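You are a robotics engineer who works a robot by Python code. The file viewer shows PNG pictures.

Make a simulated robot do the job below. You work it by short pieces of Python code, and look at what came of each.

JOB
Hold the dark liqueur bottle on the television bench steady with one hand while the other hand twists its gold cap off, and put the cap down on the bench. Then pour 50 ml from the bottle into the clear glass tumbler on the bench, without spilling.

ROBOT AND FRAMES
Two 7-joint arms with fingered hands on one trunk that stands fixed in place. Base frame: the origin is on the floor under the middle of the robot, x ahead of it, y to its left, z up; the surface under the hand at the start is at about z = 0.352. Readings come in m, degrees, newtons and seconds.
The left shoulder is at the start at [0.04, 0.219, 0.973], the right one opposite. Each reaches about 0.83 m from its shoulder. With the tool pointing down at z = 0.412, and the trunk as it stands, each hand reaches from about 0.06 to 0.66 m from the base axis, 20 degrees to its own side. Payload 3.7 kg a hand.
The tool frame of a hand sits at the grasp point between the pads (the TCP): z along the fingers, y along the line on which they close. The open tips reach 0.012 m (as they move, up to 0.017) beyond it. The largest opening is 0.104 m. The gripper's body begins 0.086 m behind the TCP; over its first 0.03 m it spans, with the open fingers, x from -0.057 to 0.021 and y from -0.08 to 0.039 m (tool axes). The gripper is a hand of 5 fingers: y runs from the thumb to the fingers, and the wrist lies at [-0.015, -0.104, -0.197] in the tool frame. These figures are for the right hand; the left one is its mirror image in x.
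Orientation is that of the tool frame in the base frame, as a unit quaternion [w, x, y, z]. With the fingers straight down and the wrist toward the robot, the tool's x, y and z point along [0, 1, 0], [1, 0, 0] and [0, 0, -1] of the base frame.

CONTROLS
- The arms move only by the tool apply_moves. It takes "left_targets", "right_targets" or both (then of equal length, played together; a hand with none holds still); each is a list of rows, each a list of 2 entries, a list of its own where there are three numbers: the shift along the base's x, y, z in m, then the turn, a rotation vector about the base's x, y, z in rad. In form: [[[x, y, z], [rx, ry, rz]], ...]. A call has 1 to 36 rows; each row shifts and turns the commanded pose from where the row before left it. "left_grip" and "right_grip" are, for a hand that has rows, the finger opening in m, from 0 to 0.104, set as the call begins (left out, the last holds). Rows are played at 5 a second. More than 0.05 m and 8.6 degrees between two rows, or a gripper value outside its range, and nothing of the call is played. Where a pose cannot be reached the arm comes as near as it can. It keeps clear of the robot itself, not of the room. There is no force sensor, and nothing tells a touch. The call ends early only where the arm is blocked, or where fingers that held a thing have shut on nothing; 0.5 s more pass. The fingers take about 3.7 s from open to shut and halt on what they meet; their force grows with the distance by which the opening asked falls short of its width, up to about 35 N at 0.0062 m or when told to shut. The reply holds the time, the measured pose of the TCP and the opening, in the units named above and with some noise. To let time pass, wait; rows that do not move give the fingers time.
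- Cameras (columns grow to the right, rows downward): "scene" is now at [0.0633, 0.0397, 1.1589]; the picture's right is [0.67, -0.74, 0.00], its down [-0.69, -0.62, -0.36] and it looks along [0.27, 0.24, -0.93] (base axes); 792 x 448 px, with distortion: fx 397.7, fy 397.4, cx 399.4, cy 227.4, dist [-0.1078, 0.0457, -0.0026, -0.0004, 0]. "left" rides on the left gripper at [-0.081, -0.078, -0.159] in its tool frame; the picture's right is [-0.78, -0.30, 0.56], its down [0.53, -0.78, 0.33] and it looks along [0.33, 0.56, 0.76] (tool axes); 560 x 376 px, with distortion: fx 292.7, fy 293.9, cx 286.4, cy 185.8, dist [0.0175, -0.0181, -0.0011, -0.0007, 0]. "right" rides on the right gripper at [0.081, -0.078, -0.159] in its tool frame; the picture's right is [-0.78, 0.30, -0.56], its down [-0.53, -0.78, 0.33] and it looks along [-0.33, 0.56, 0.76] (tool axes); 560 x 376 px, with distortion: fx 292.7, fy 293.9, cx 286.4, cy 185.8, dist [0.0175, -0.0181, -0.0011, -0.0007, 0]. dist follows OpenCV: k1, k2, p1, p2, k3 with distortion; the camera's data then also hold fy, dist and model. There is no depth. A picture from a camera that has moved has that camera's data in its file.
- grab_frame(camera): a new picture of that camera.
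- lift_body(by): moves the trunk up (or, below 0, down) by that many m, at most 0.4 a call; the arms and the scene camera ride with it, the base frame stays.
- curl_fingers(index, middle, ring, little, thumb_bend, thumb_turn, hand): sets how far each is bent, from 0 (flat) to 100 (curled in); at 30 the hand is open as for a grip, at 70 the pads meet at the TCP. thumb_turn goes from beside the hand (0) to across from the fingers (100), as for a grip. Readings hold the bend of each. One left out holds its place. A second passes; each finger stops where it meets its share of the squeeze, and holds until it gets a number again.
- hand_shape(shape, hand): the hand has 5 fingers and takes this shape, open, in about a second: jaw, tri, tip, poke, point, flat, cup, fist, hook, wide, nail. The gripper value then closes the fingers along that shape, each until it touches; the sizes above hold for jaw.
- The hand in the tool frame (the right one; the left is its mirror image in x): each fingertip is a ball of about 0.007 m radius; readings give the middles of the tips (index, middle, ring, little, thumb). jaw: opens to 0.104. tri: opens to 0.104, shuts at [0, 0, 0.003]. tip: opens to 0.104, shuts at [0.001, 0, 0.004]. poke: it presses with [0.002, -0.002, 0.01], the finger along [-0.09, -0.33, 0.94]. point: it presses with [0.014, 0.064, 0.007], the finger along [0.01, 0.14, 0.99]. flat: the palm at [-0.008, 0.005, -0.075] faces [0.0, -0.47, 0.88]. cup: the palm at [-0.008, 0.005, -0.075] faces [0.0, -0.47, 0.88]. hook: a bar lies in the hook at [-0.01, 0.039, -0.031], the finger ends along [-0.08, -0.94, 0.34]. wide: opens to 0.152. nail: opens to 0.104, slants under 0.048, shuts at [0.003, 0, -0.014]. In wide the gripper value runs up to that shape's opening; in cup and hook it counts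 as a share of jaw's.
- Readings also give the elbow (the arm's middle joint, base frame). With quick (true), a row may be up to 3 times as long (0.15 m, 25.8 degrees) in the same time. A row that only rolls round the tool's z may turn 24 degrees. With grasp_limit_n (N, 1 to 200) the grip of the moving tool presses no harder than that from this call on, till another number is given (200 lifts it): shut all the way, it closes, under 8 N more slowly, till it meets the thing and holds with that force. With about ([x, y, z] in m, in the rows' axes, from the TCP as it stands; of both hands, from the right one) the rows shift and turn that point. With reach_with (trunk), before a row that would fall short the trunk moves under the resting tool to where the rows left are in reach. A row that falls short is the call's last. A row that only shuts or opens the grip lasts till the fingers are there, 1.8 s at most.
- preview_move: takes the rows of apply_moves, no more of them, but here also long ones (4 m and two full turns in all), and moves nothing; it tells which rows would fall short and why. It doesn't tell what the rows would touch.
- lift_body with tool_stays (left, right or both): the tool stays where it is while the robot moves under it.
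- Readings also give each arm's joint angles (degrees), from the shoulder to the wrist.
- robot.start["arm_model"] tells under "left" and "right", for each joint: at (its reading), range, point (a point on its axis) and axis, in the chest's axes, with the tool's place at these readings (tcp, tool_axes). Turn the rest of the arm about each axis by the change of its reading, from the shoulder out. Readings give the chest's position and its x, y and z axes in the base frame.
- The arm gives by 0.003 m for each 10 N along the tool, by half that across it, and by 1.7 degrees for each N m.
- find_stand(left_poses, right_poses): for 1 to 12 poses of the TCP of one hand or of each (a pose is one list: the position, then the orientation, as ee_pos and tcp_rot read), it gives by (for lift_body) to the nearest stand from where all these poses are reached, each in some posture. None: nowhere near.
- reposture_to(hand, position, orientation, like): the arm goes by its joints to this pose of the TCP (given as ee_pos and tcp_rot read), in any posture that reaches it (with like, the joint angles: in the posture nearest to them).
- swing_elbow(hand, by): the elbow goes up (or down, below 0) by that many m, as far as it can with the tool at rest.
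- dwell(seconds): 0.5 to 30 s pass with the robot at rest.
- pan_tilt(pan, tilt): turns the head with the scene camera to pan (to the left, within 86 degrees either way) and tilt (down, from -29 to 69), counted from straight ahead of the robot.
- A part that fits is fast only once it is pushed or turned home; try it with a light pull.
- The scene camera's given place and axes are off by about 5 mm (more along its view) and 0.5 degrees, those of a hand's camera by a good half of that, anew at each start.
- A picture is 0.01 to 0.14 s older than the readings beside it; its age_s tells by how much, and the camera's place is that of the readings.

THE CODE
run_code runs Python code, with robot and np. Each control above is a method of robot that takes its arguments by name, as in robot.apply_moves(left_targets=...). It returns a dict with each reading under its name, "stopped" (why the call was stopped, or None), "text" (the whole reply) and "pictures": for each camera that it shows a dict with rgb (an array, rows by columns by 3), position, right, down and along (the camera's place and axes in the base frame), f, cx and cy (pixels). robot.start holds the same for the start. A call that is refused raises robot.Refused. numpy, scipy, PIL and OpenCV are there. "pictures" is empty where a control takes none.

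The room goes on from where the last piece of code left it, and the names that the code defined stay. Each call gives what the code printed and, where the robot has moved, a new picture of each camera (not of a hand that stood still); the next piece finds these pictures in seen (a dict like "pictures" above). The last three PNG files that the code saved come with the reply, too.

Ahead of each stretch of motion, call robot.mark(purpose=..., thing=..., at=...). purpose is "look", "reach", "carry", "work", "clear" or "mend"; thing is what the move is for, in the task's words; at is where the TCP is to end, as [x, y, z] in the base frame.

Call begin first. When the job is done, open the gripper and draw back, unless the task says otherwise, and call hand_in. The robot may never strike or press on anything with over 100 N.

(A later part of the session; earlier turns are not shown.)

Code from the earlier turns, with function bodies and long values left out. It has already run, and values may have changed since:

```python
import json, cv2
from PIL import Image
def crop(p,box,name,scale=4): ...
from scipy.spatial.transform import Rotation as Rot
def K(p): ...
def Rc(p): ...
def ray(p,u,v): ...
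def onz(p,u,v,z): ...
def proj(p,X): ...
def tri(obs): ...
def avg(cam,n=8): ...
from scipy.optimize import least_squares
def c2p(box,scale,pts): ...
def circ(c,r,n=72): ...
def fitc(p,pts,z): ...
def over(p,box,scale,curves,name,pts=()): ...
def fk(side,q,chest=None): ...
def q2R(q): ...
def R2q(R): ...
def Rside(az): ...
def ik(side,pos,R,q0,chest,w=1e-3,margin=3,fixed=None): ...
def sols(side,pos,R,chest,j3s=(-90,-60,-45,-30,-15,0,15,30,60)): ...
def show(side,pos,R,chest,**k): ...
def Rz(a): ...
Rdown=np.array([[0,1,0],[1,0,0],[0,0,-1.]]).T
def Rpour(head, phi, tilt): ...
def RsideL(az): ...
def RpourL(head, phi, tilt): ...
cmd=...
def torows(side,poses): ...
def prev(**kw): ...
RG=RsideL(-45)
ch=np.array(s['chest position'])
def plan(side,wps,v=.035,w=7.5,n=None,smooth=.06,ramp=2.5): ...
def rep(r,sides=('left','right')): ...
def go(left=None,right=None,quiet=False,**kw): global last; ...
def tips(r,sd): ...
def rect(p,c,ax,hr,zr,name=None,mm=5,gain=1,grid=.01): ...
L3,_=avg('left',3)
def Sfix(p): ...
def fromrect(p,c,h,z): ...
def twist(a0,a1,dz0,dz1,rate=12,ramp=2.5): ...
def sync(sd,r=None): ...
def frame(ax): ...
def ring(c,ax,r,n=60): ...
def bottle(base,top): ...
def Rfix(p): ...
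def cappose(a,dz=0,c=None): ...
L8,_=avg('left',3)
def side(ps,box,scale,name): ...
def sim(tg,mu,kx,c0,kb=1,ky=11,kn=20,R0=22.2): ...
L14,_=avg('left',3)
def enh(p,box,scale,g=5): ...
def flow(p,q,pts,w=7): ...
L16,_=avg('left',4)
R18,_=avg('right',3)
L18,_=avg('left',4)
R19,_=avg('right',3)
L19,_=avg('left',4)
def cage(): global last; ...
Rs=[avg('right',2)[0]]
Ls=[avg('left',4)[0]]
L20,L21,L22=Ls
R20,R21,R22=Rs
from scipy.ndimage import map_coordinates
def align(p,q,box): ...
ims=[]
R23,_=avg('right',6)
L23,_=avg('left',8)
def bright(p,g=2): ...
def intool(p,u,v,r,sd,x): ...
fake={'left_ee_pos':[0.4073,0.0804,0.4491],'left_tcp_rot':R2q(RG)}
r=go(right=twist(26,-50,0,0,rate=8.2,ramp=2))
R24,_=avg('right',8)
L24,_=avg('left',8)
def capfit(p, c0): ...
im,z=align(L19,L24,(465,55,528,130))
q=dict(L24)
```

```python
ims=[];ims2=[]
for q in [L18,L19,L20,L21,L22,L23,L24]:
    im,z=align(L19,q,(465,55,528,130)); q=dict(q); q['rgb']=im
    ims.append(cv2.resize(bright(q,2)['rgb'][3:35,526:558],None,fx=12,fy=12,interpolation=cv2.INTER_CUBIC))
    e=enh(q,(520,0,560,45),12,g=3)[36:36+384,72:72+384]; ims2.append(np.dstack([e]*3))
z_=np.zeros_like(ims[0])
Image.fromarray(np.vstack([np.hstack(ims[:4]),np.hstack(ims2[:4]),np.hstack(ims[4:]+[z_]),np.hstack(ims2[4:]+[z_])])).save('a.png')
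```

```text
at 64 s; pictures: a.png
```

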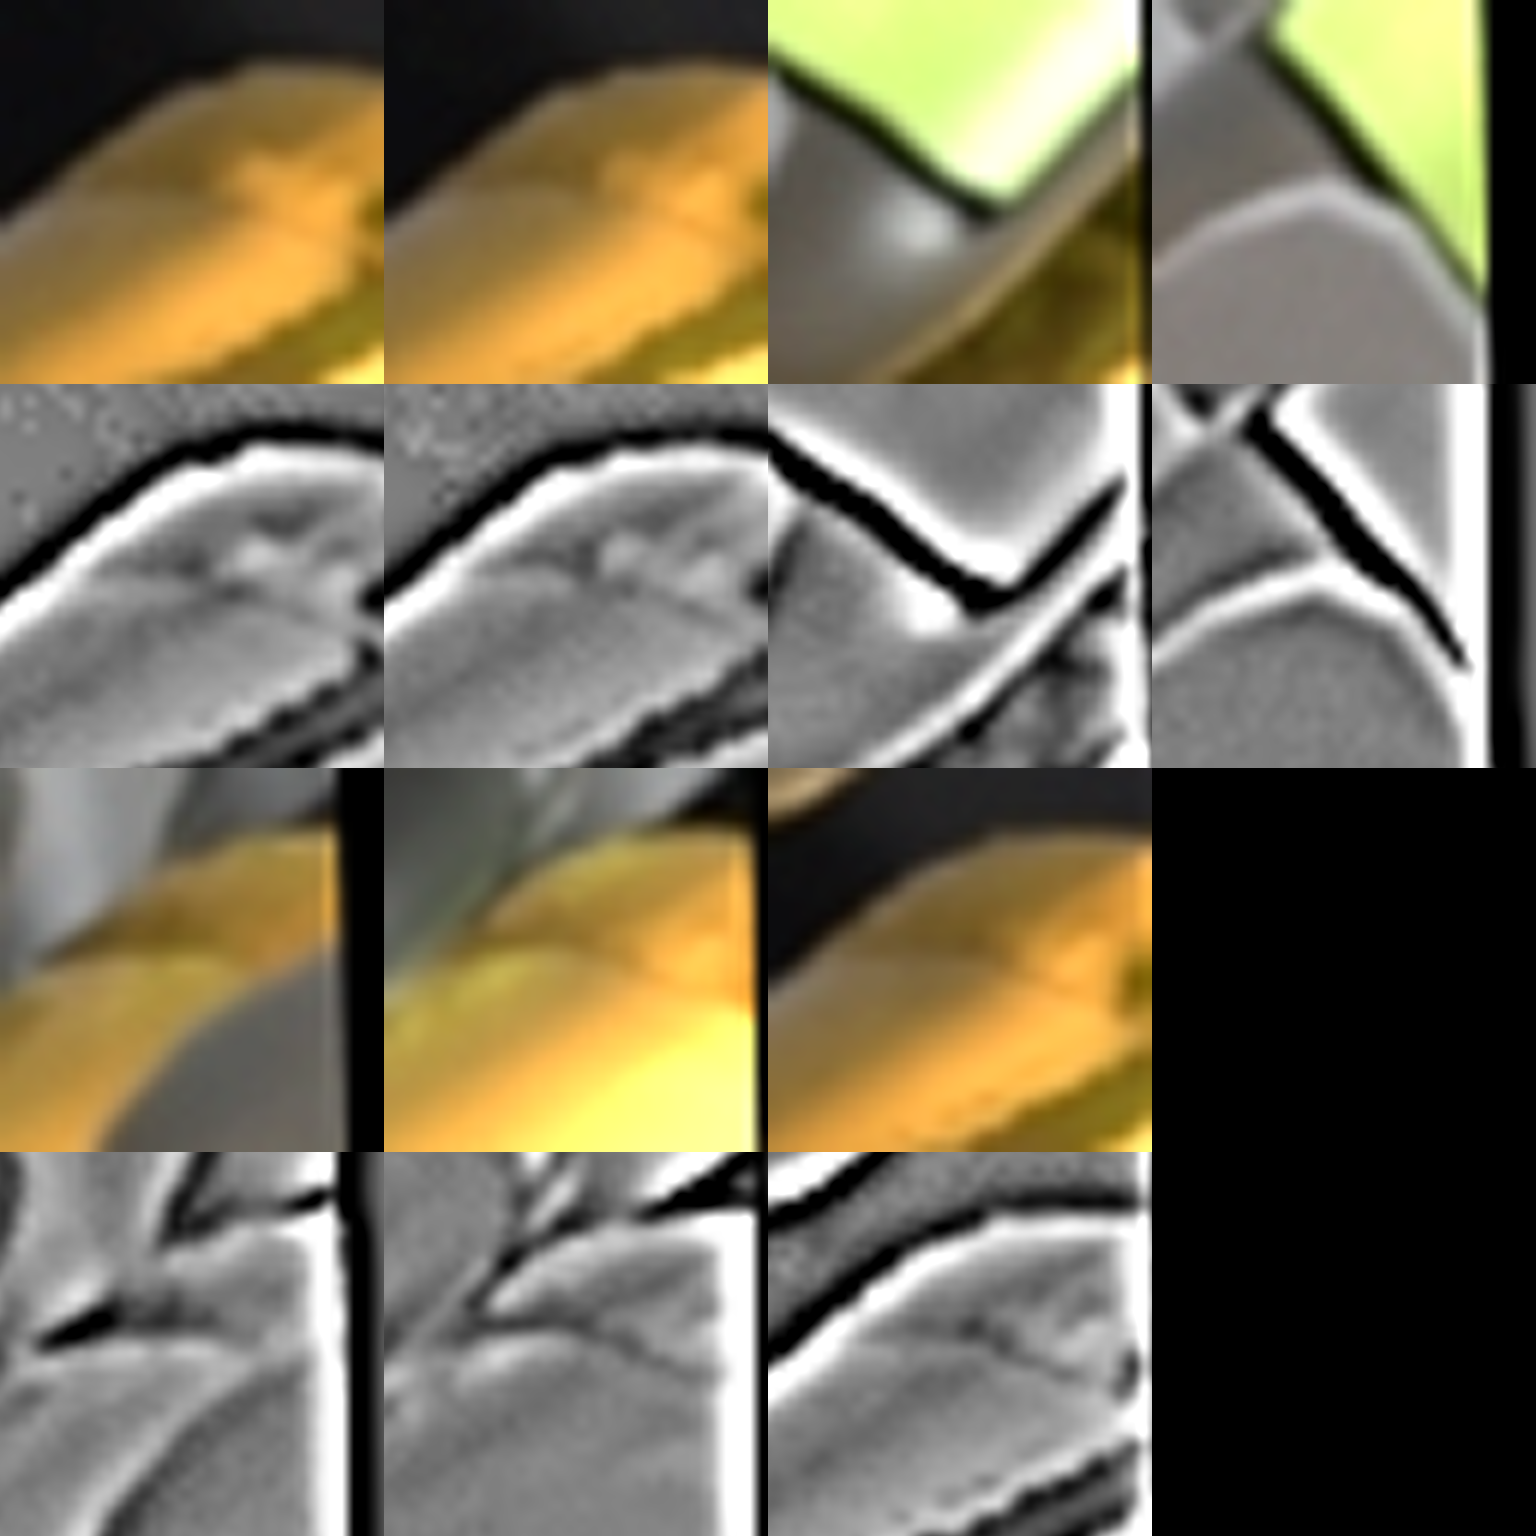

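```python
pts=[(240,199),(284,251),(217,337),(260,243)]
for q in [L18,L20,L21,L22,L23,L24]: print(flow(L19,q,pts))
side([L19,L24],(150,160,330,376),5,'a.png')
```

```text
[(0.5, -1.0, 0.95), (0.25, -2.75, 0.99), (2.25, -2.5, 0.81), (1.75, -0.75, 0.96)]
[(0.0, -1.5, 0.95), (-0.5, -0.75, 0.99), (-2.0, -1.75, 0.89), (-0.5, -1.0, 0.96)]
[(0.5, -2.0, 0.93), (-0.5, -1.25, 0.99), (-3.25, -2.5, 0.83), (-0.25, -1.0, 0.92)]
[(0.25, -2.0, 0.93), (-0.75, -1.0, 0.99), (-3.25, -2.5, 0.84), (0.0, -1.0, 0.89)]
[(0.25, -2.0, 0.95), (-0.5, -1.25, 0.99), (-2.25, -2.25, 0.86), (0.0, -1.5, 0.89)]
[(-0.25, -1.75, 0.94), (-0.75, -1.0, 0.99), (-2.5, -2.25, 0.87), (-0.75, -1.5, 0.94)]
at 64 s; pictures: a.png
```

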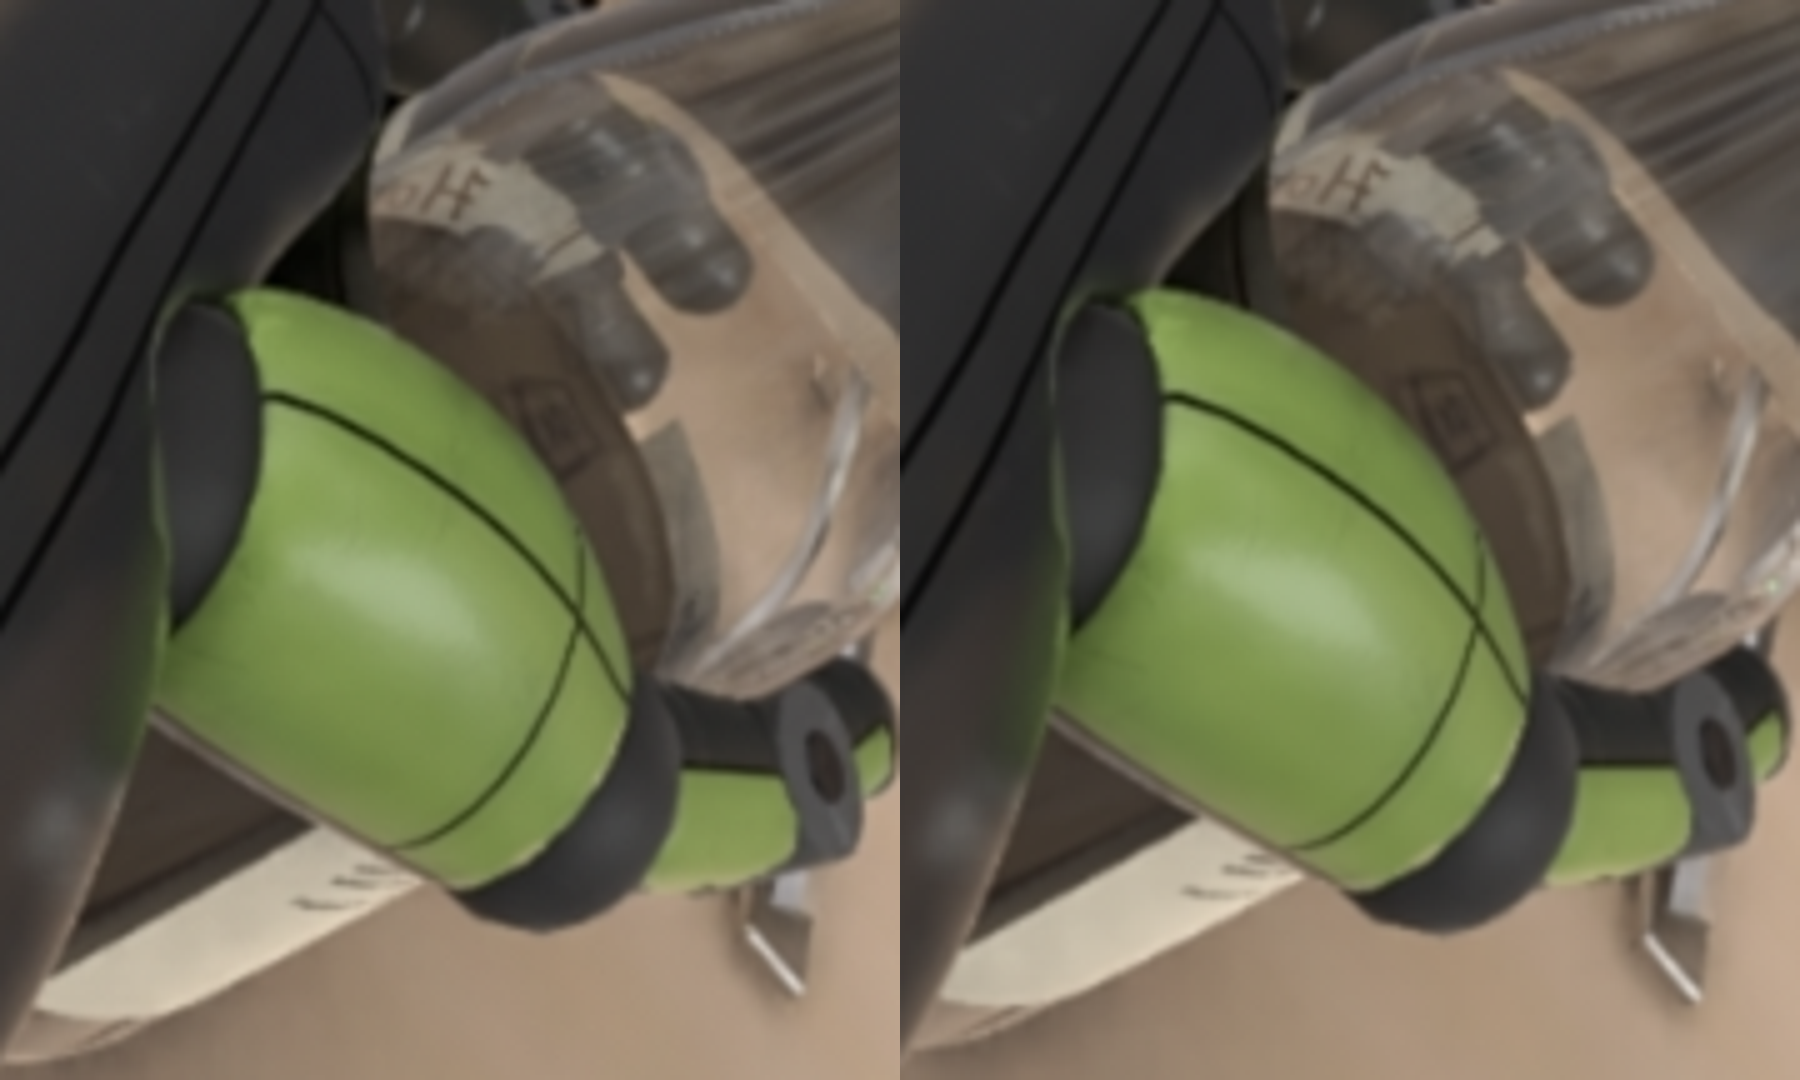

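```python
# cap in tool now ~(-.0055,.001); centre it at -.0015
cap=np.array([.3818,.0987,.604]); OFF=np.array([-.0015,0,0])
last=r=robot.hand_shape(shape='tri',hand='right')
pr=plan('right',[cappose(-50)],n=3,ramp=1)
r=go(right=pr+[pr[-1]]*14,right_grip=.013); rep(r,['left']); print(r['right_fingertips'])
Rs=[avg('right',4)[0]]; Ls=[avg('left',4)[0]]
robot.mark(purpose='work',thing='twist the gold cap off',at=[float(x) for x in cappose(60)[0]])
a=-50
for da in [8,8,8]:
    r=go(right=twist(a,a+da,0,0,rate=4,ramp=1),quiet=True); a+=da
    t=np.array(r['right_fingertips']); print(a,t[[0,1,4]].tolist()); rep(r)
    Rs.append(avg('right',4)[0]); Ls.append(avg('left',4)[0])
    print(' idxDIP,thumbIP,capleft',flow(Rs[0],Rs[-1],[(282,193),(269,275),(252,250)],w=8),' left bg,label',flow(Ls[0],Ls[-1],[(365,325),(284,251)]))
    if abs(t[1,1]-t[0,1])>.005: break
side(Rs,(235,175,335,295),4,'a.png')
```

```text
t 68.7 stopped None chest [0.0003, 0.0007, 0.9775]
right [0.3818, 0.1001, 0.594] err mm [-1.1  0.4 -1. ] deg [ 0.07  0.15 -0.74] gap 0.0183 bend [61.0, 64.0, 100.0, 100.0, 60.0, 100.0] q [59.6, -14.4, -95.1, 75.8, -142.5, 115.0, -41.1] elb [0.3004, -0.1215, 0.8184]
right joints allow a turn about the tool's z of : [30.0, -140.0]
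t 68.7 stopped None chest [0.0003, 0.0007, 0.9775]
left [0.4092, 0.0813, 0.4497] err mm [ 0.6  1.4 -0.3] deg [0.21 0.09 0.13] gap 0.0399 bend [59.0, 64.0, 60.0, 51.0, 50.0, 99.0] q [-8.6, -9.3, 2.7, 50.9, 163.8, -47.5, -88.2] elb [0.0132, 0.1698, 0.6596]
right joints allow a turn about the tool's z of : [30.0, -140.0]
[[0.0128, 0.0183, 0.0036], [-0.0113, 0.0143, 0.0023], [-0.0243, -0.0042, -0.0664], [-0.0368, -0.0051, -0.0701], [0.0008, -0.0183, 0.0024]]
-42 [[0.0082, 0.0199, 0.0046], [-0.011, 0.0147, 0.0034], [0.0038, -0.0188, 0.0024]]
t 70.0 stopped None chest [0.0003, 0.0006, 0.9775]
left [0.4085, 0.0819, 0.4497] err mm [-0.1  2.  -0.3] deg [0.18 0.01 0.1 ] gap 0.0402 bend [59.0, 64.0, 60.0, 51.0, 50.0, 99.0] q [-8.6, -9.3, 2.7, 50.9, 163.8, -47.5, -88.1] elb [0.0132, 0.1698, 0.6596]
right [0.3816, 0.1006, 0.5946] err mm [-1.2  0.8 -0.4] deg [-0.09  0.21 -0.61] gap 0.0194 bend [60.0, 65.0, 100.0, 100.0, 60.0, 99.0] q [61.3, -12.3, -97.5, 80.4, -142.9, 112.1, -45.6] elb [0.308, -0.1309, 0.8246]
right joints allow a turn about the tool's z of : [30.0, -130.0]
 idxDIP,thumbIP,capleft [(7.0, 1.25, 0.65), (-4.5, -1.0, 0.95), (-2.75, -0.5, 0.91)]  left bg,label [(0.0, 0.75, 0.98), (0.0, -0.25, 1.0)]
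at 70 s; pictures: scene, right, a.png
```

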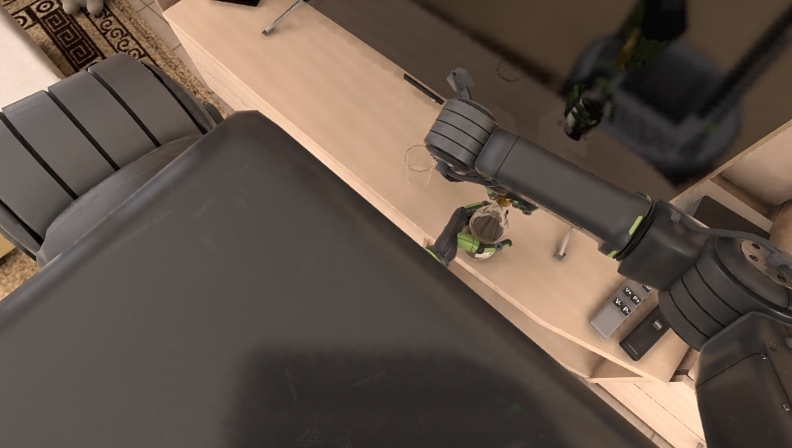

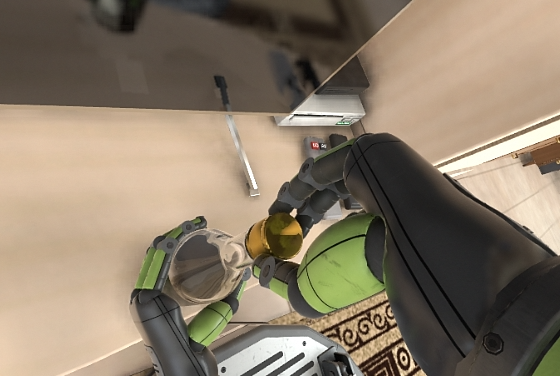

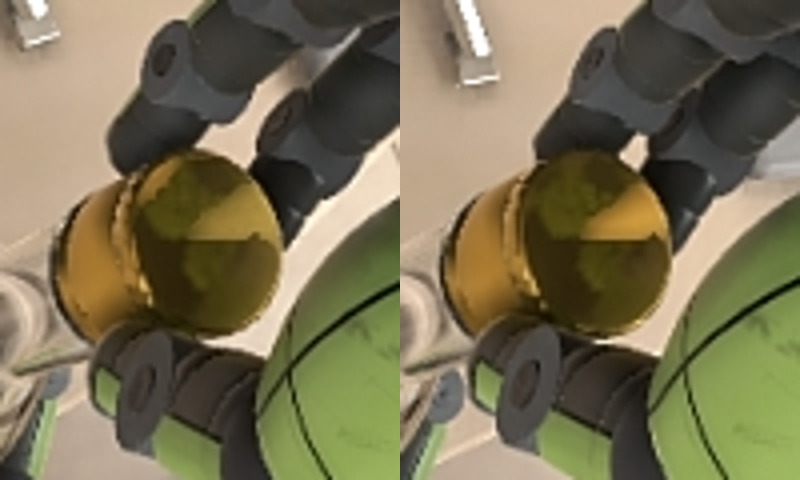

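```python
Rs=Rs[-1:];Ls=Ls[-1:]
for da in [8,8,8]:
    r=go(right=twist(a,a+da,0,0,rate=4,ramp=1),quiet=True,grasp_limit_n=15); a+=da
    t=np.array(r['right_fingertips']); print(a,t[[0,1,4]].tolist()); rep(r)
    Rs.append(avg('right',4)[0]); Ls.append(avg('left',4)[0])
    print(' idxDIP,thumbIP,capleft',flow(Rs[0],Rs[-1],[(284,193),(268,272),(250,244)],w=8),' left bg,label',flow(Ls[0],Ls[-1],[(365,325),(284,251)]))
    if abs(t[1,1]-t[0,1])>.009 or t[4,0]>.008: break
side(Rs,(235,175,335,295),4,'a.png')
```

```text
-34 [[0.0085, 0.0192, 0.0039], [-0.0086, 0.0112, 0.0017], [-0.0084, -0.015, 0.0011]]
t 71.1 stopped None chest [0.0003, 0.0006, 0.9775]
left [0.4095, 0.0827, 0.4507] err mm [0.9 2.8 0.7] deg [-0.12  0.14  0.1 ] gap 0.0392 bend [59.0, 64.0, 60.0, 52.0, 50.0, 99.0] q [-8.7, -9.2, 2.7, 51.1, 163.9, -47.3, -87.7] elb [0.0143, 0.1715, 0.661]
right [0.382, 0.0994, 0.5939] err mm [-0.6 -0.5 -1.1] deg [-0.26 -0.01 -0.56] gap 0.0205 bend [61.0, 67.0, 100.0, 100.0, 62.0, 100.0] q [63.0, -10.3, -99.9, 84.4, -143.6, 108.6, -49.8] elb [0.3141, -0.1427, 0.8275]
right joints allow a turn about the tool's z of : [40.0, -120.0]
 idxDIP,thumbIP,capleft [(-1.5, 0.0, 0.98), (10.0, -5.25, 0.27), (-3.75, -0.5, 0.89)]  left bg,label [(-0.75, 0.25, 0.98), (0.0, -0.25, 1.0)]
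-26 [[0.0082, 0.0189, 0.0041], [-0.0086, 0.0121, 0.0026], [-0.0052, -0.0168, 0.0016]]
t 72.0 stopped None chest [0.0002, 0.0006, 0.9775]
left [0.409, 0.0829, 0.4508] err mm [0.4 3.  0.8] deg [-0.07  0.03 -0.15] gap 0.0392 bend [59.0, 64.0, 60.0, 52.0, 50.0, 99.0] q [-8.7, -9.0, 2.5, 51.2, 163.8, -47.3, -87.4] elb [0.0122, 0.1703, 0.6598]
right [0.3819, 0.0985, 0.5945] err mm [-0.6 -1.5 -0.5] deg [-0.16  0.04 -0.75] gap 0.0196 bend [61.0, 67.0, 100.0, 100.0, 62.0, 100.0] q [64.8, -8.3, -102.0, 88.4, -144.4, 104.9, -54.1] elb [0.3168, -0.1539, 0.8385]
right joints allow a turn about the tool's z of : [50.0, -110.0]
 idxDIP,thumbIP,capleft [(0.0, 1.0, 0.99), (10.0, 5.25, 0.62), (-5.0, -1.5, 0.83)]  left bg,label [(-0.75, -0.5, 0.98), (0.0, 0.0, 0.99)]
-18 [[0.0067, 0.0203, 0.0045], [-0.0091, 0.0119, 0.002], [-0.0012, -0.0176, 0.0017]]
t 73.0 stopped None chest [-0.0009, 0.0009, 0.9789]
left [0.4074, 0.0832, 0.4505] err mm [-1.2  3.3  0.5] deg [-0.22  0.09 -0.15] gap 0.0392 bend [59.0, 64.0, 60.0, 52.0, 50.0, 99.0] q [-8.6, -8.9, 2.5, 50.8, 163.9, -47.4, -87.3] elb [0.0098, 0.1694, 0.6594]
right [0.3824, 0.0984, 0.5945] err mm [ 0.1 -1.7 -0.5] deg [-0.09 -0.07 -0.23] gap 0.02 bend [60.0, 68.0, 100.0, 100.0, 62.0, 100.0] q [63.2, -5.4, -100.7, 92.0, -149.4, 102.2, -62.2] elb [0.3218, -0.1681, 0.829]
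right joints allow a turn about the tool's z of : [60.0, -100.0]
 idxDIP,thumbIP,capleft [(1.5, 1.5, 0.97), (6.25, 4.0, 0.77), (-5.75, -2.75, 0.74)]  left bg,label [(-1.25, -0.5, 0.97), (0.0, 0.0, 0.99)]
at 73 s; pictures: scene, right, a.png
```

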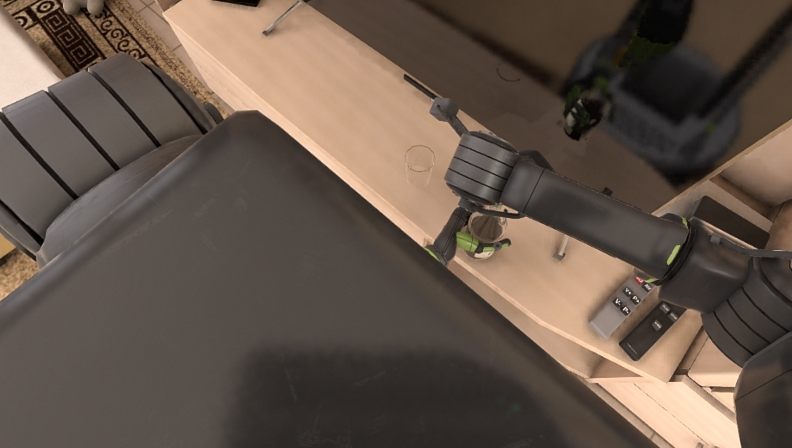

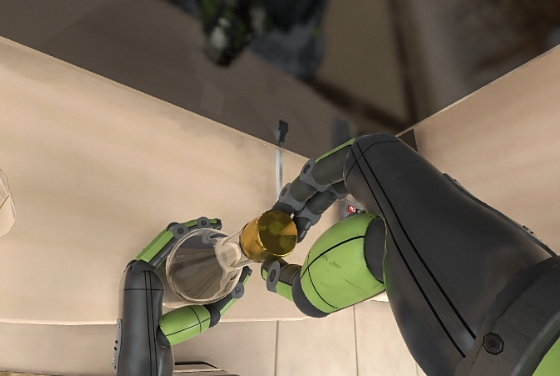

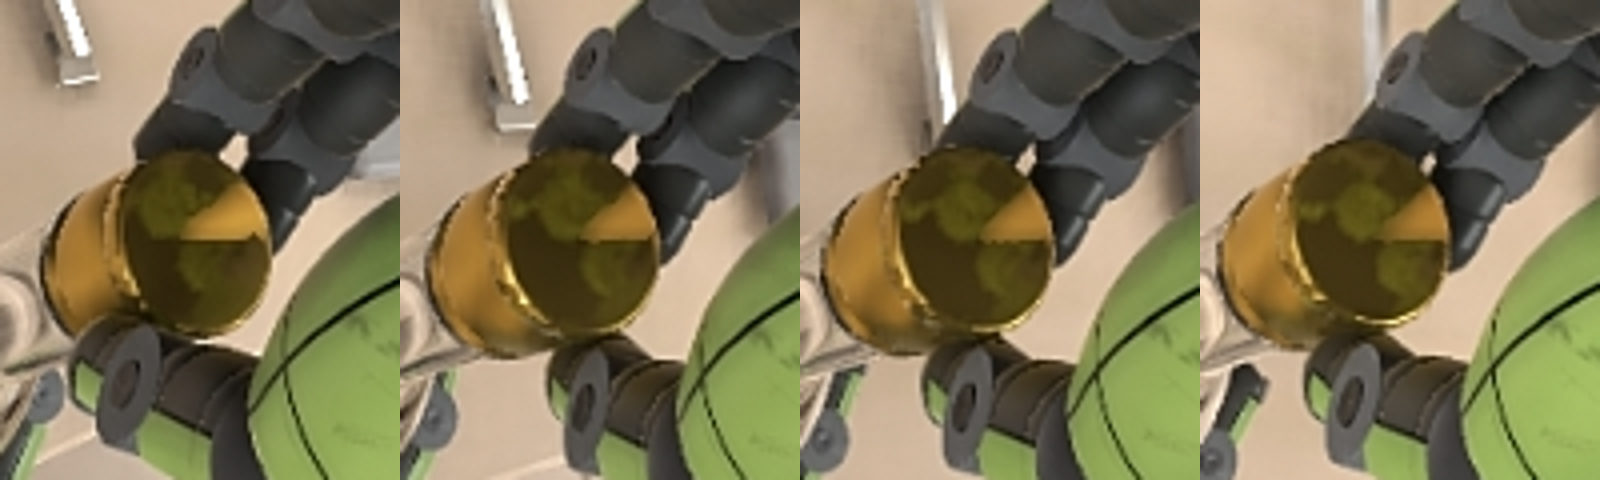

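```python
def Ry(a): return Rot.from_euler('y',a,degrees=True).as_matrix()
TAU=55; OFF2=np.array([-.0003,0,.003]); capm=np.array([.3818,.0987,.592])
def cp2(a,dz=0,tau=None):
    R=Rz(a)@Rdown@Ry(TAU if tau is None else tau); return (capm+[0,0,dz]-R@OFF2,R)
for tau in [45,60]:
  for a0 in [-50,-70,-90]:
    print(tau,a0); prev(right=plan('right',[cp2(a0,0,tau)],n=10)+[cp2(a_,0,tau) for a_ in range(a0+10,91,10)])
for a_ in [-70,-40,0,40,70]:
    p,R=cp2(a_,0,55); print(a_,'wrist',(p+R@[-.015,-.104,-.197]).round(3),'cam',(p+R@[.081,-.078,-.159]).round(3))
    for q,pts in sols('right',p,R,ch,j3s=(-110,-90,-70)):
        if q[4]<0: print('    ',q.round(),pts[3].round(2))
```

```text
45 -50
right hand would fall short: row 13, 14, 15, 16, 17, 18, 19, 20, 21, 22, 23, 24 (row 13: joint 3, 5 at its end (1 is at the shoulder); short by 0.001 m and 4.0 degrees; another posture of the arm reaches the last pose; with reach_with the robot looks for a place from which the rows are in reach)
45 -70
right hand would fall short: row 15, 16, 17, 18, 19, 20, 21, 22, 23, 24, 25, 26 (row 15: joint 3, 5 at its end (1 is at the shoulder); short by 0.001 m and 4.0 degrees; another posture of the arm reaches the last pose; with reach_with the robot looks for a place from which the rows are in reach)
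45 -90
right hand would fall short: row 8, 9, 10, 11, 17, 18, 19, 20, 21, 22, 23, 24, 25, 26, 27, 28 (row 8: the arm would meet the robot's body; short by 0.0 m and 10.0 degrees; another posture of the arm reaches the last pose; with reach_with the robot looks for a place from which the rows are in reach)
60 -50
right hand would fall short: row 12, 13, 14, 15, 16, 17, 18, 19, 20, 21, 22, 23, 24 (row 12: joint 3, 5 at its end (1 is at the shoulder); short by 0.002 m and 10.0 degrees; the last pose is in reach with the trunk moved by -0.1 m; with reach_with the robot looks for a place from which the rows are in reach)
60 -70
right hand would fall short: row 14, 15, 16, 17, 18, 19, 20, 21, 22, 23, 24, 25, 26 (row 14: joint 3, 5 at its end (1 is at the shoulder); short by 0.002 m and 10.0 degrees; the last pose is in reach with the trunk moved by -0.1 m; with reach_with the robot looks for a place from which the rows are in reach)
60 -90
right hand would fall short: row 7, 8, 9, 10, 11, 12, 16, 17, 18, 19, 20, 21, 22, 23, 24, 25, 26, 27, 28 (row 7: the arm would meet the robot's body; short by 0.0 m and 9.0 degrees; the last pose is in reach with the trunk moved by -0.1 m; with reach_with the robot looks for a place from which the rows are in reach)
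-70 wrist [0.184 0.138 0.695] cam [0.274 0.143 0.752]
     [  8. -11. -70.  85. -60. -97. 151.] [ 0.09 -0.14  0.67]
-40 wrist [0.191 0.034 0.695] cam [0.267 0.083 0.752]
     [ 29.  11. -90. 104. -34. -86. 152.] [ 0.19 -0.26  0.7 ]
     [  9.   7. -70. 104. -46. -73. 135.] [ 0.1  -0.24  0.66]
0 wrist [ 0.278 -0.074  0.695] cam [0.304 0.013 0.752]
     [  57.   27. -110.  107.  -22.  -43.  158.] [ 0.28 -0.34  0.81]
     [ 41.  29. -90. 107. -15. -38. 135.] [ 0.23 -0.36  0.75]
     [ 24.  27. -70. 107.  -4. -35. 108.] [ 0.16 -0.34  0.71]
40 wrist [ 0.413 -0.1    0.695] cam [ 0.377 -0.017  0.752]
     [  66.   24. -110.   84.  -16.   15.  143.] [ 0.31 -0.33  0.85]
70 wrist [ 0.508 -0.058  0.695] cam [ 0.436 -0.004  0.752]
     [  68.    6. -110.   51.  -19.   58.  136.] [ 0.33 -0.24  0.85]
     [ 59.   8. -90.  51. -43.  63. 145.] [ 0.31 -0.24  0.81]
     [ 51.   6. -70.  51. -64.  71. 151.] [ 0.29 -0.24  0.78]
at 73 s; pictures: scene
```

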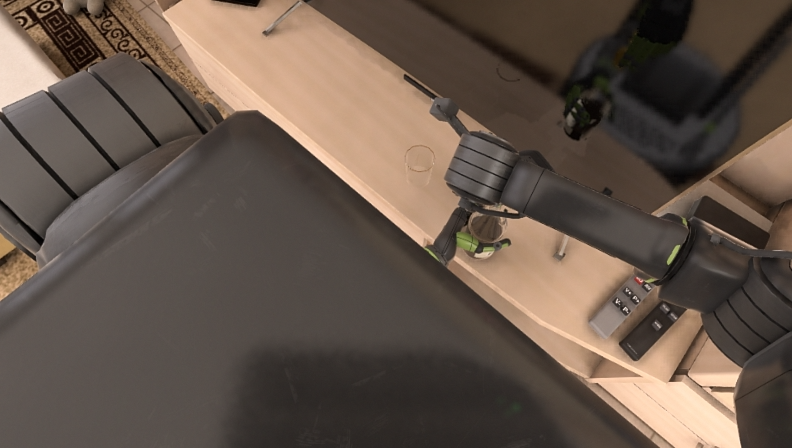

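```python
for tau,As in [(90,[-40,-15,10,35,60]),(70,[-40,-10,20,50]),(-50,[20,50,80,110,140]),(-75,[50,80,110,140])]:
  for a_ in As:
    p,R=cp2(a_,0,tau); print(tau,a_,'wrist',(p+R@[-.015,-.104,-.197]).round(2),' | '.join(str(q.round().astype(int).tolist()) for q,pts in sols('right',p,R,ch,j3s=(-125,-100,-70)) if q[4]+q[6]<-60))
```

```text
90 -40 wrist [0.17 0.01 0.58] [44, 3, -125, 85, -47, -97, -150] | [26, 11, -100, 85, -68, -80, -161] | [4, 9, -70, 85, -91, -56, -166]
90 -15 wrist [ 0.23 -0.07  0.58] [50, 16, -125, 89, -65, -70, -141] | [33, 23, -100, 89, -80, -52, -147] | [12, 21, -70, 89, -100, -31, -147]
90 10 wrist [ 0.31 -0.12  0.58] [56, 20, -125, 80, -95, -50, -111] | [41, 26, -100, 80, -118, -34, -105]
90 35 wrist [ 0.41 -0.12  0.58] [59, 13, -125, 59, -135, -55, -68]
90 60 wrist [ 0.5  -0.09  0.58] 
70 -40 wrist [0.18 0.02 0.65] [53, 4, -125, 99, -25, -98, -166]
70 -10 wrist [ 0.25 -0.07  0.65] [60, 20, -125, 103, -44, -60, -165]
70 20 wrist [ 0.35 -0.12  0.65] [67, 23, -125, 90, -91, -27, -123] | [50, 29, -100, 90, -121, -11, -108]
70 50 wrist [ 0.46 -0.11  0.65] [69, 12, -125, 61, -160, -47, -58]
-50 20 wrist [0.23 0.2  0.73] 
-50 50 wrist [0.2  0.11 0.73] 
-50 80 wrist [0.22 0.02 0.73] 
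-50 110 wrist [ 0.28 -0.05  0.73] 
-50 140 wrist [ 0.37 -0.08  0.73] 
-75 50 wrist [0.17 0.14 0.66] [5, -12, -70, 79, -77, -73, 3]
-75 80 wrist [0.18 0.03 0.66] [5, 8, -70, 100, -61, -45, -9]
-75 110 wrist [ 0.24 -0.06  0.66] 
-75 140 wrist [ 0.34 -0.11  0.66]
at 73 s; pictures: none, as the robot has not moved
```

```python
import re
def span(tau,a0,a1=130):
    As=list(range(a0+6,a1,6))[:28]
    r_=robot.preview_move(right_targets=torows('right',plan('right',[cp2(a0,0,tau)],n=8)+[cp2(a_,0,tau) for a_ in As]))
    t=r_.get('right hand would fall short')
    if not t: return ('all',As[-1])
    k=int(re.findall(r'\d+',t)[0]); return ('start fails' if k<=8 else As[k-9], t[t.index('('):][:60])
for tau in [-25,-15,10,15,20,25,30,35,45]:
    print(tau,span(tau,-70),span(tau,-40))
```

```text
-25 ('start fails', "(row 6: the arm would meet the robot's body; short by 0.001 ") ('start fails', '(row 7: joint 6 at its end (1 is at the shoulder); short by ')
-15 ('start fails', "(row 6: the arm would meet the robot's body; short by 0.0 m ") ('all', 128)
10 ('all', 98) (104, '(row 32: joint 3, 5 at its end (1 is at the shoulder); short')
15 (98, '(row 36: joint 3, 5 at its end (1 is at the shoulder); short') (98, '(row 31: joint 3, 5 at its end (1 is at the shoulder); short')
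20 (92, '(row 35: joint 3, 5 at its end (1 is at the shoulder); short') (92, '(row 30: joint 3, 5 at its end (1 is at the shoulder); short')
25 (92, '(row 35: joint 3, 5 at its end (1 is at the shoulder); short') (92, '(row 30: joint 3, 5 at its end (1 is at the shoulder); short')
30 (2, '(row 20: joint 3, 5 at its end (1 is at the shoulder); short') (2, '(row 15: joint 3, 5 at its end (1 is at the shoulder); short')
35 (-4, '(row 19: joint 3, 5 at its end (1 is at the shoulder); short') (-4, '(row 14: joint 3, 5 at its end (1 is at the shoulder); short')
45 (-16, '(row 17: joint 3, 5 at its end (1 is at the shoulder); short') (-16, '(row 12: joint 3, 5 at its end (1 is at the shoulder); short')
at 73 s; pictures: scene
```

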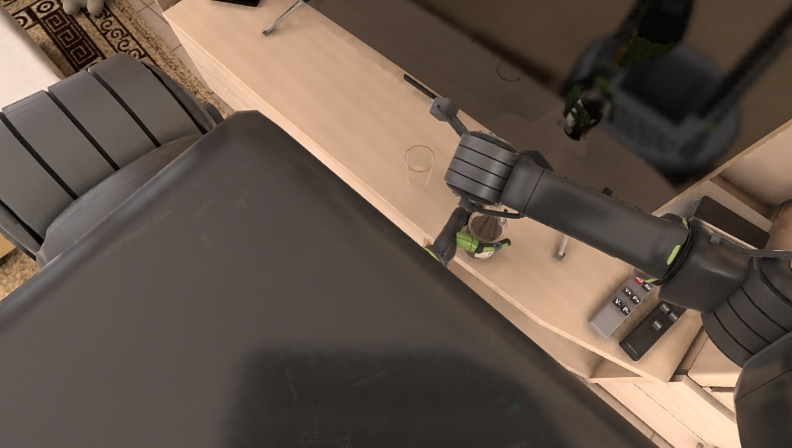

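```python
capm=np.array([.3818,.0990,.593]); TAU=45
robot.mark(purpose='mend',thing='gold cap',at=[float(x) for x in cp2(-70)[0]])
pr=[tuple(cmd['right'])]*4+plan('right',[cp2(-70)])
r=go(right=pr,right_grip=.048,grasp_limit_n=200); rep(r,['left'])
R25,_=avg('right',3); L25,_=avg('left',4); S25,_=avg('scene',3)
cap=np.array([.3818,.099,.604]); B=bottle(cap-[0,0,.25],cap)
over(Rfix(R25),(200,170,360,330),6,B,'a.png',pts=tips(r,'right'))
over(L25,(400,0,560,160),6,B,'b.png',pts=tips(r,'right'))
over(Sfix(S25),(440,150,560,270),8,B,'c.png',pts=tips(r,'right'))
```

```text
t 77.3 stopped None chest [-0.001, 0.0006, 0.9769]
right [0.381, 0.1006, 0.5952] err mm [ 1.   2.3 -0.1] deg [ 0.08  0.01 -0.03] gap 0.0478 bend [51.0, 51.0, 95.0, 96.0, 52.0, 100.0] q [61.9, -16.6, -118.0, 86.1, -152.1, 114.9, 18.0] elb [0.2985, -0.109, 0.8231]
right joints allow a turn about the tool's z of : [230.0, -40.0]
t 77.3 stopped None chest [-0.001, 0.0006, 0.9769]
left [0.4068, 0.08, 0.4511] err mm [-1.8  0.1  1.1] deg [ 0.19 -0.17  0.03] gap 0.0393 bend [59.0, 64.0, 60.0, 52.0, 50.0, 100.0] q [-8.7, -9.3, 2.7, 50.9, 163.7, -47.6, -88.1] elb [0.0128, 0.1684, 0.6611]
right joints allow a turn about the tool's z of : [230.0, -40.0]
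at 77 s; pictures: scene, right, a.png, b.png, c.png
```

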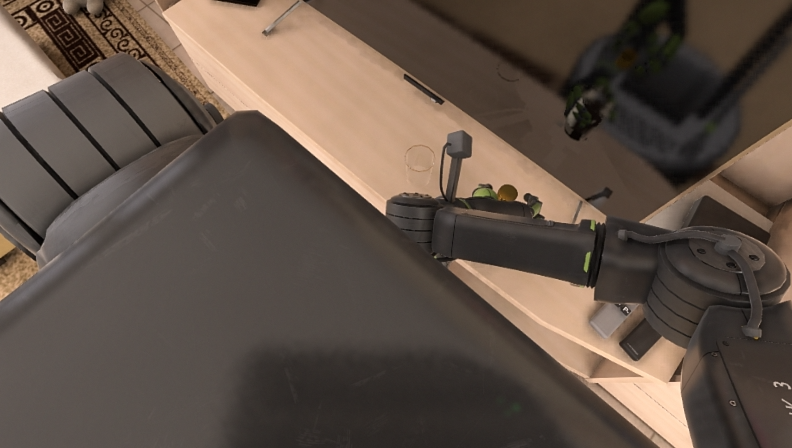

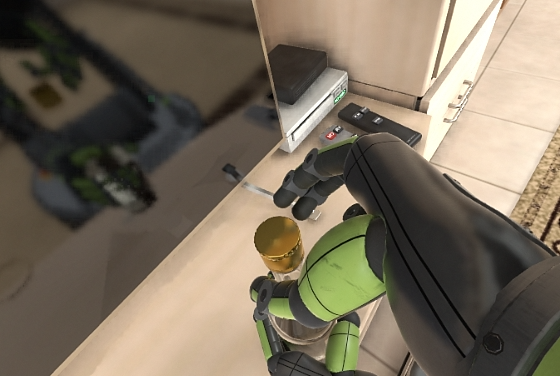

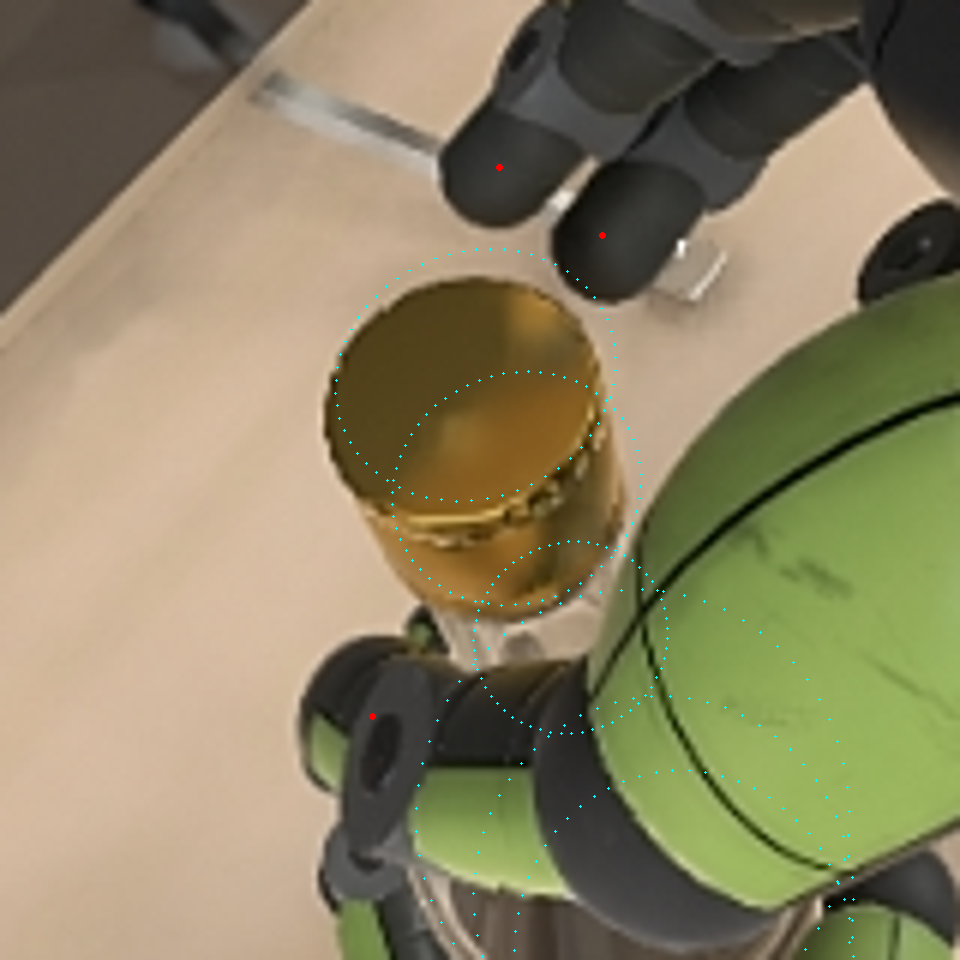

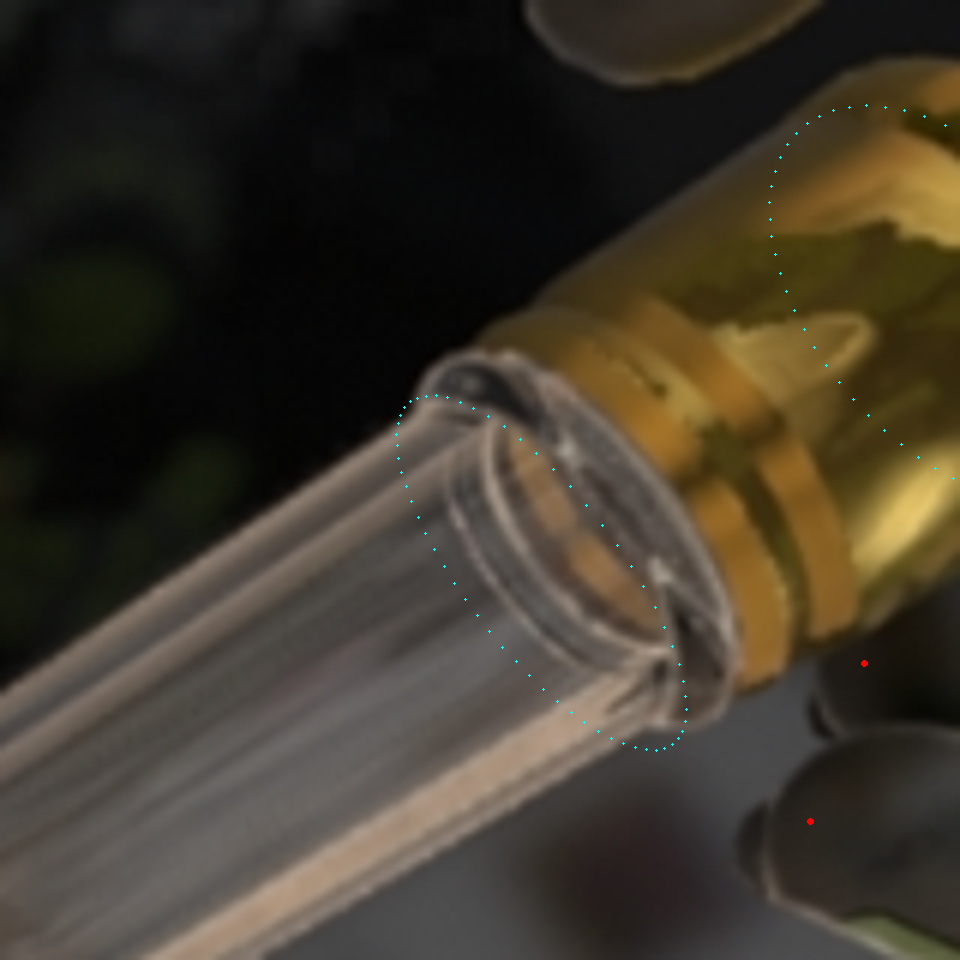

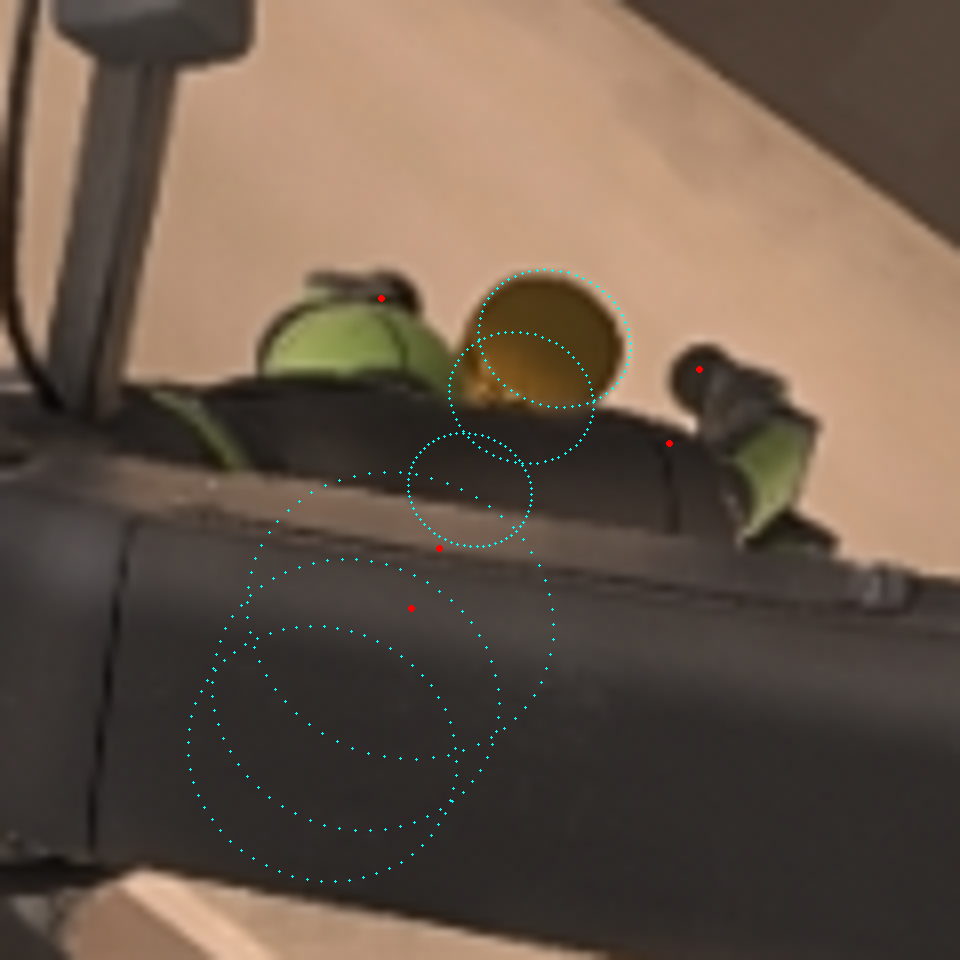

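```python
def twist2(a0,a1,rate=6,ramp=2,dz0=0,dz1=0,t0=None,t1=None):
    t0=TAU if t0 is None else t0; t1=t0 if t1 is None else t1
    n=int(np.ceil(np.hypot(a1-a0,t1-t0)/rate+ramp)); k=np.arange(n)+.5; sp=np.minimum(1,np.minimum(k,n-k)/ramp); f=np.cumsum(sp)/sp.sum()
    off=cmd['right'][0]-cp2(a0,dz0,t0)[0]; out=[]
    for x in f:
        p,R=cp2(a0+(a1-a0)*x,dz0+(dz1-dz0)*x,t0+(t1-t0)*x); out.append((p+off*(1-x),R))
    return out
def brief(r,a):
    t=np.array(r['right_fingertips'])*1e3
    ye=[np.degrees(Rot.from_matrix(q2R(r[sd+'_tcp_rot'])@cmd[sd][1].T).as_rotvec()).round(2) for sd in ('left','right')]
    print(a,'tips',t[[0,1,4]].round(1).tolist(),'rot err L,R',ye,'pos err R',((np.array(r['right_ee_pos'])-cmd['right'][0])*1e3).round(1),r['stopped']); return t
capm=np.array([.3808,.1000,.593])
r=go(right=[tuple(cmd['right'])],right_grip=.013); brief(r,-70)
Rs=[avg('right',4)[0]]; Ls=[avg('left',4)[0]]
robot.mark(purpose='work',thing='twist the gold cap off',at=[float(x) for x in cp2(-25)[0]])
a=-70
for da in [10,12,23]:
    r=go(right=twist2(a,a+da,rate=4,ramp=1),quiet=True); a+=da; t=brief(r,a)
    Rs.append(avg('right',4)[0]); Ls.append(avg('left',4)[0])
    print('   left bg,label',flow(Ls[0],Ls[-1],[(365,325),(284,251)]))
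    if r['stopped'] or r['right_finger_gap']<.017: break
side(Rs,(230,175,330,305),4,'a.png'); side([Ls[0],Ls[-1]],(440,10,560,140),7,'b.png')
```

```text
t 79.4 stopped None chest [-0.0008, 0.0005, 0.9769]
right [0.3819, 0.0997, 0.5957] err mm [1.9 1.4 0.4] deg [ 0.29 -0.22  0.17] gap 0.019 bend [62.0, 61.0, 100.0, 100.0, 61.0, 100.0] q [62.0, -16.4, -118.0, 86.4, -152.4, 114.8, 18.0] elb [0.3016, -0.1126, 0.8204]
right joints allow a turn about the tool's z of : [230.0, -40.0]
-70 tips [[8.9, 16.9, 3.9], [-9.7, 19.0, 4.3], [-0.4, -19.8, 3.2]] rot err L,R [array([ 0.3 , -0.12, -0.08]), array([ 0.29, -0.22,  0.17])] pos err R [1.9 1.4 0.4] None
-60 tips [[12.0, 17.5, 3.6], [-9.5, 17.1, 3.6], [5.2, -21.5, 3.3]] rot err L,R [array([ 0.31, -0.3 ,  0.57]), array([ 0.11,  0.28, -0.45])] pos err R [ 0.3 -0.4 -1.4] None
   left bg,label [(0.75, 4.5, 0.97), (0.25, -0.5, 0.99)]
-48 tips [[7.7, 15.8, 3.8], [-9.1, 16.4, 3.3], [3.0, -20.7, 2.6]] rot err L,R [array([ 0.54, -0.4 ,  0.8 ]), array([ 0.07,  0.06, -0.89])] pos err R [ 1.   1.2 -0.2] None
   left bg,label [(1.25, 3.75, 0.97), (0.0, -0.5, 0.99)]
-25 tips [[8.4, 16.3, 4.2], [-7.6, 20.8, 4.8], [-3.6, -18.9, 1.5]] rot err L,R [array([ 0.81, -0.6 ,  0.1 ]), array([ 0.46,  0.43, -0.17])] pos err R [-0.5  0.6  1.2] None
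   left bg,label [(0.0, 0.5, 0.98), (-0.25, -0.25, 1.0)]
at 84 s; pictures: scene, right, a.png, b.png
```

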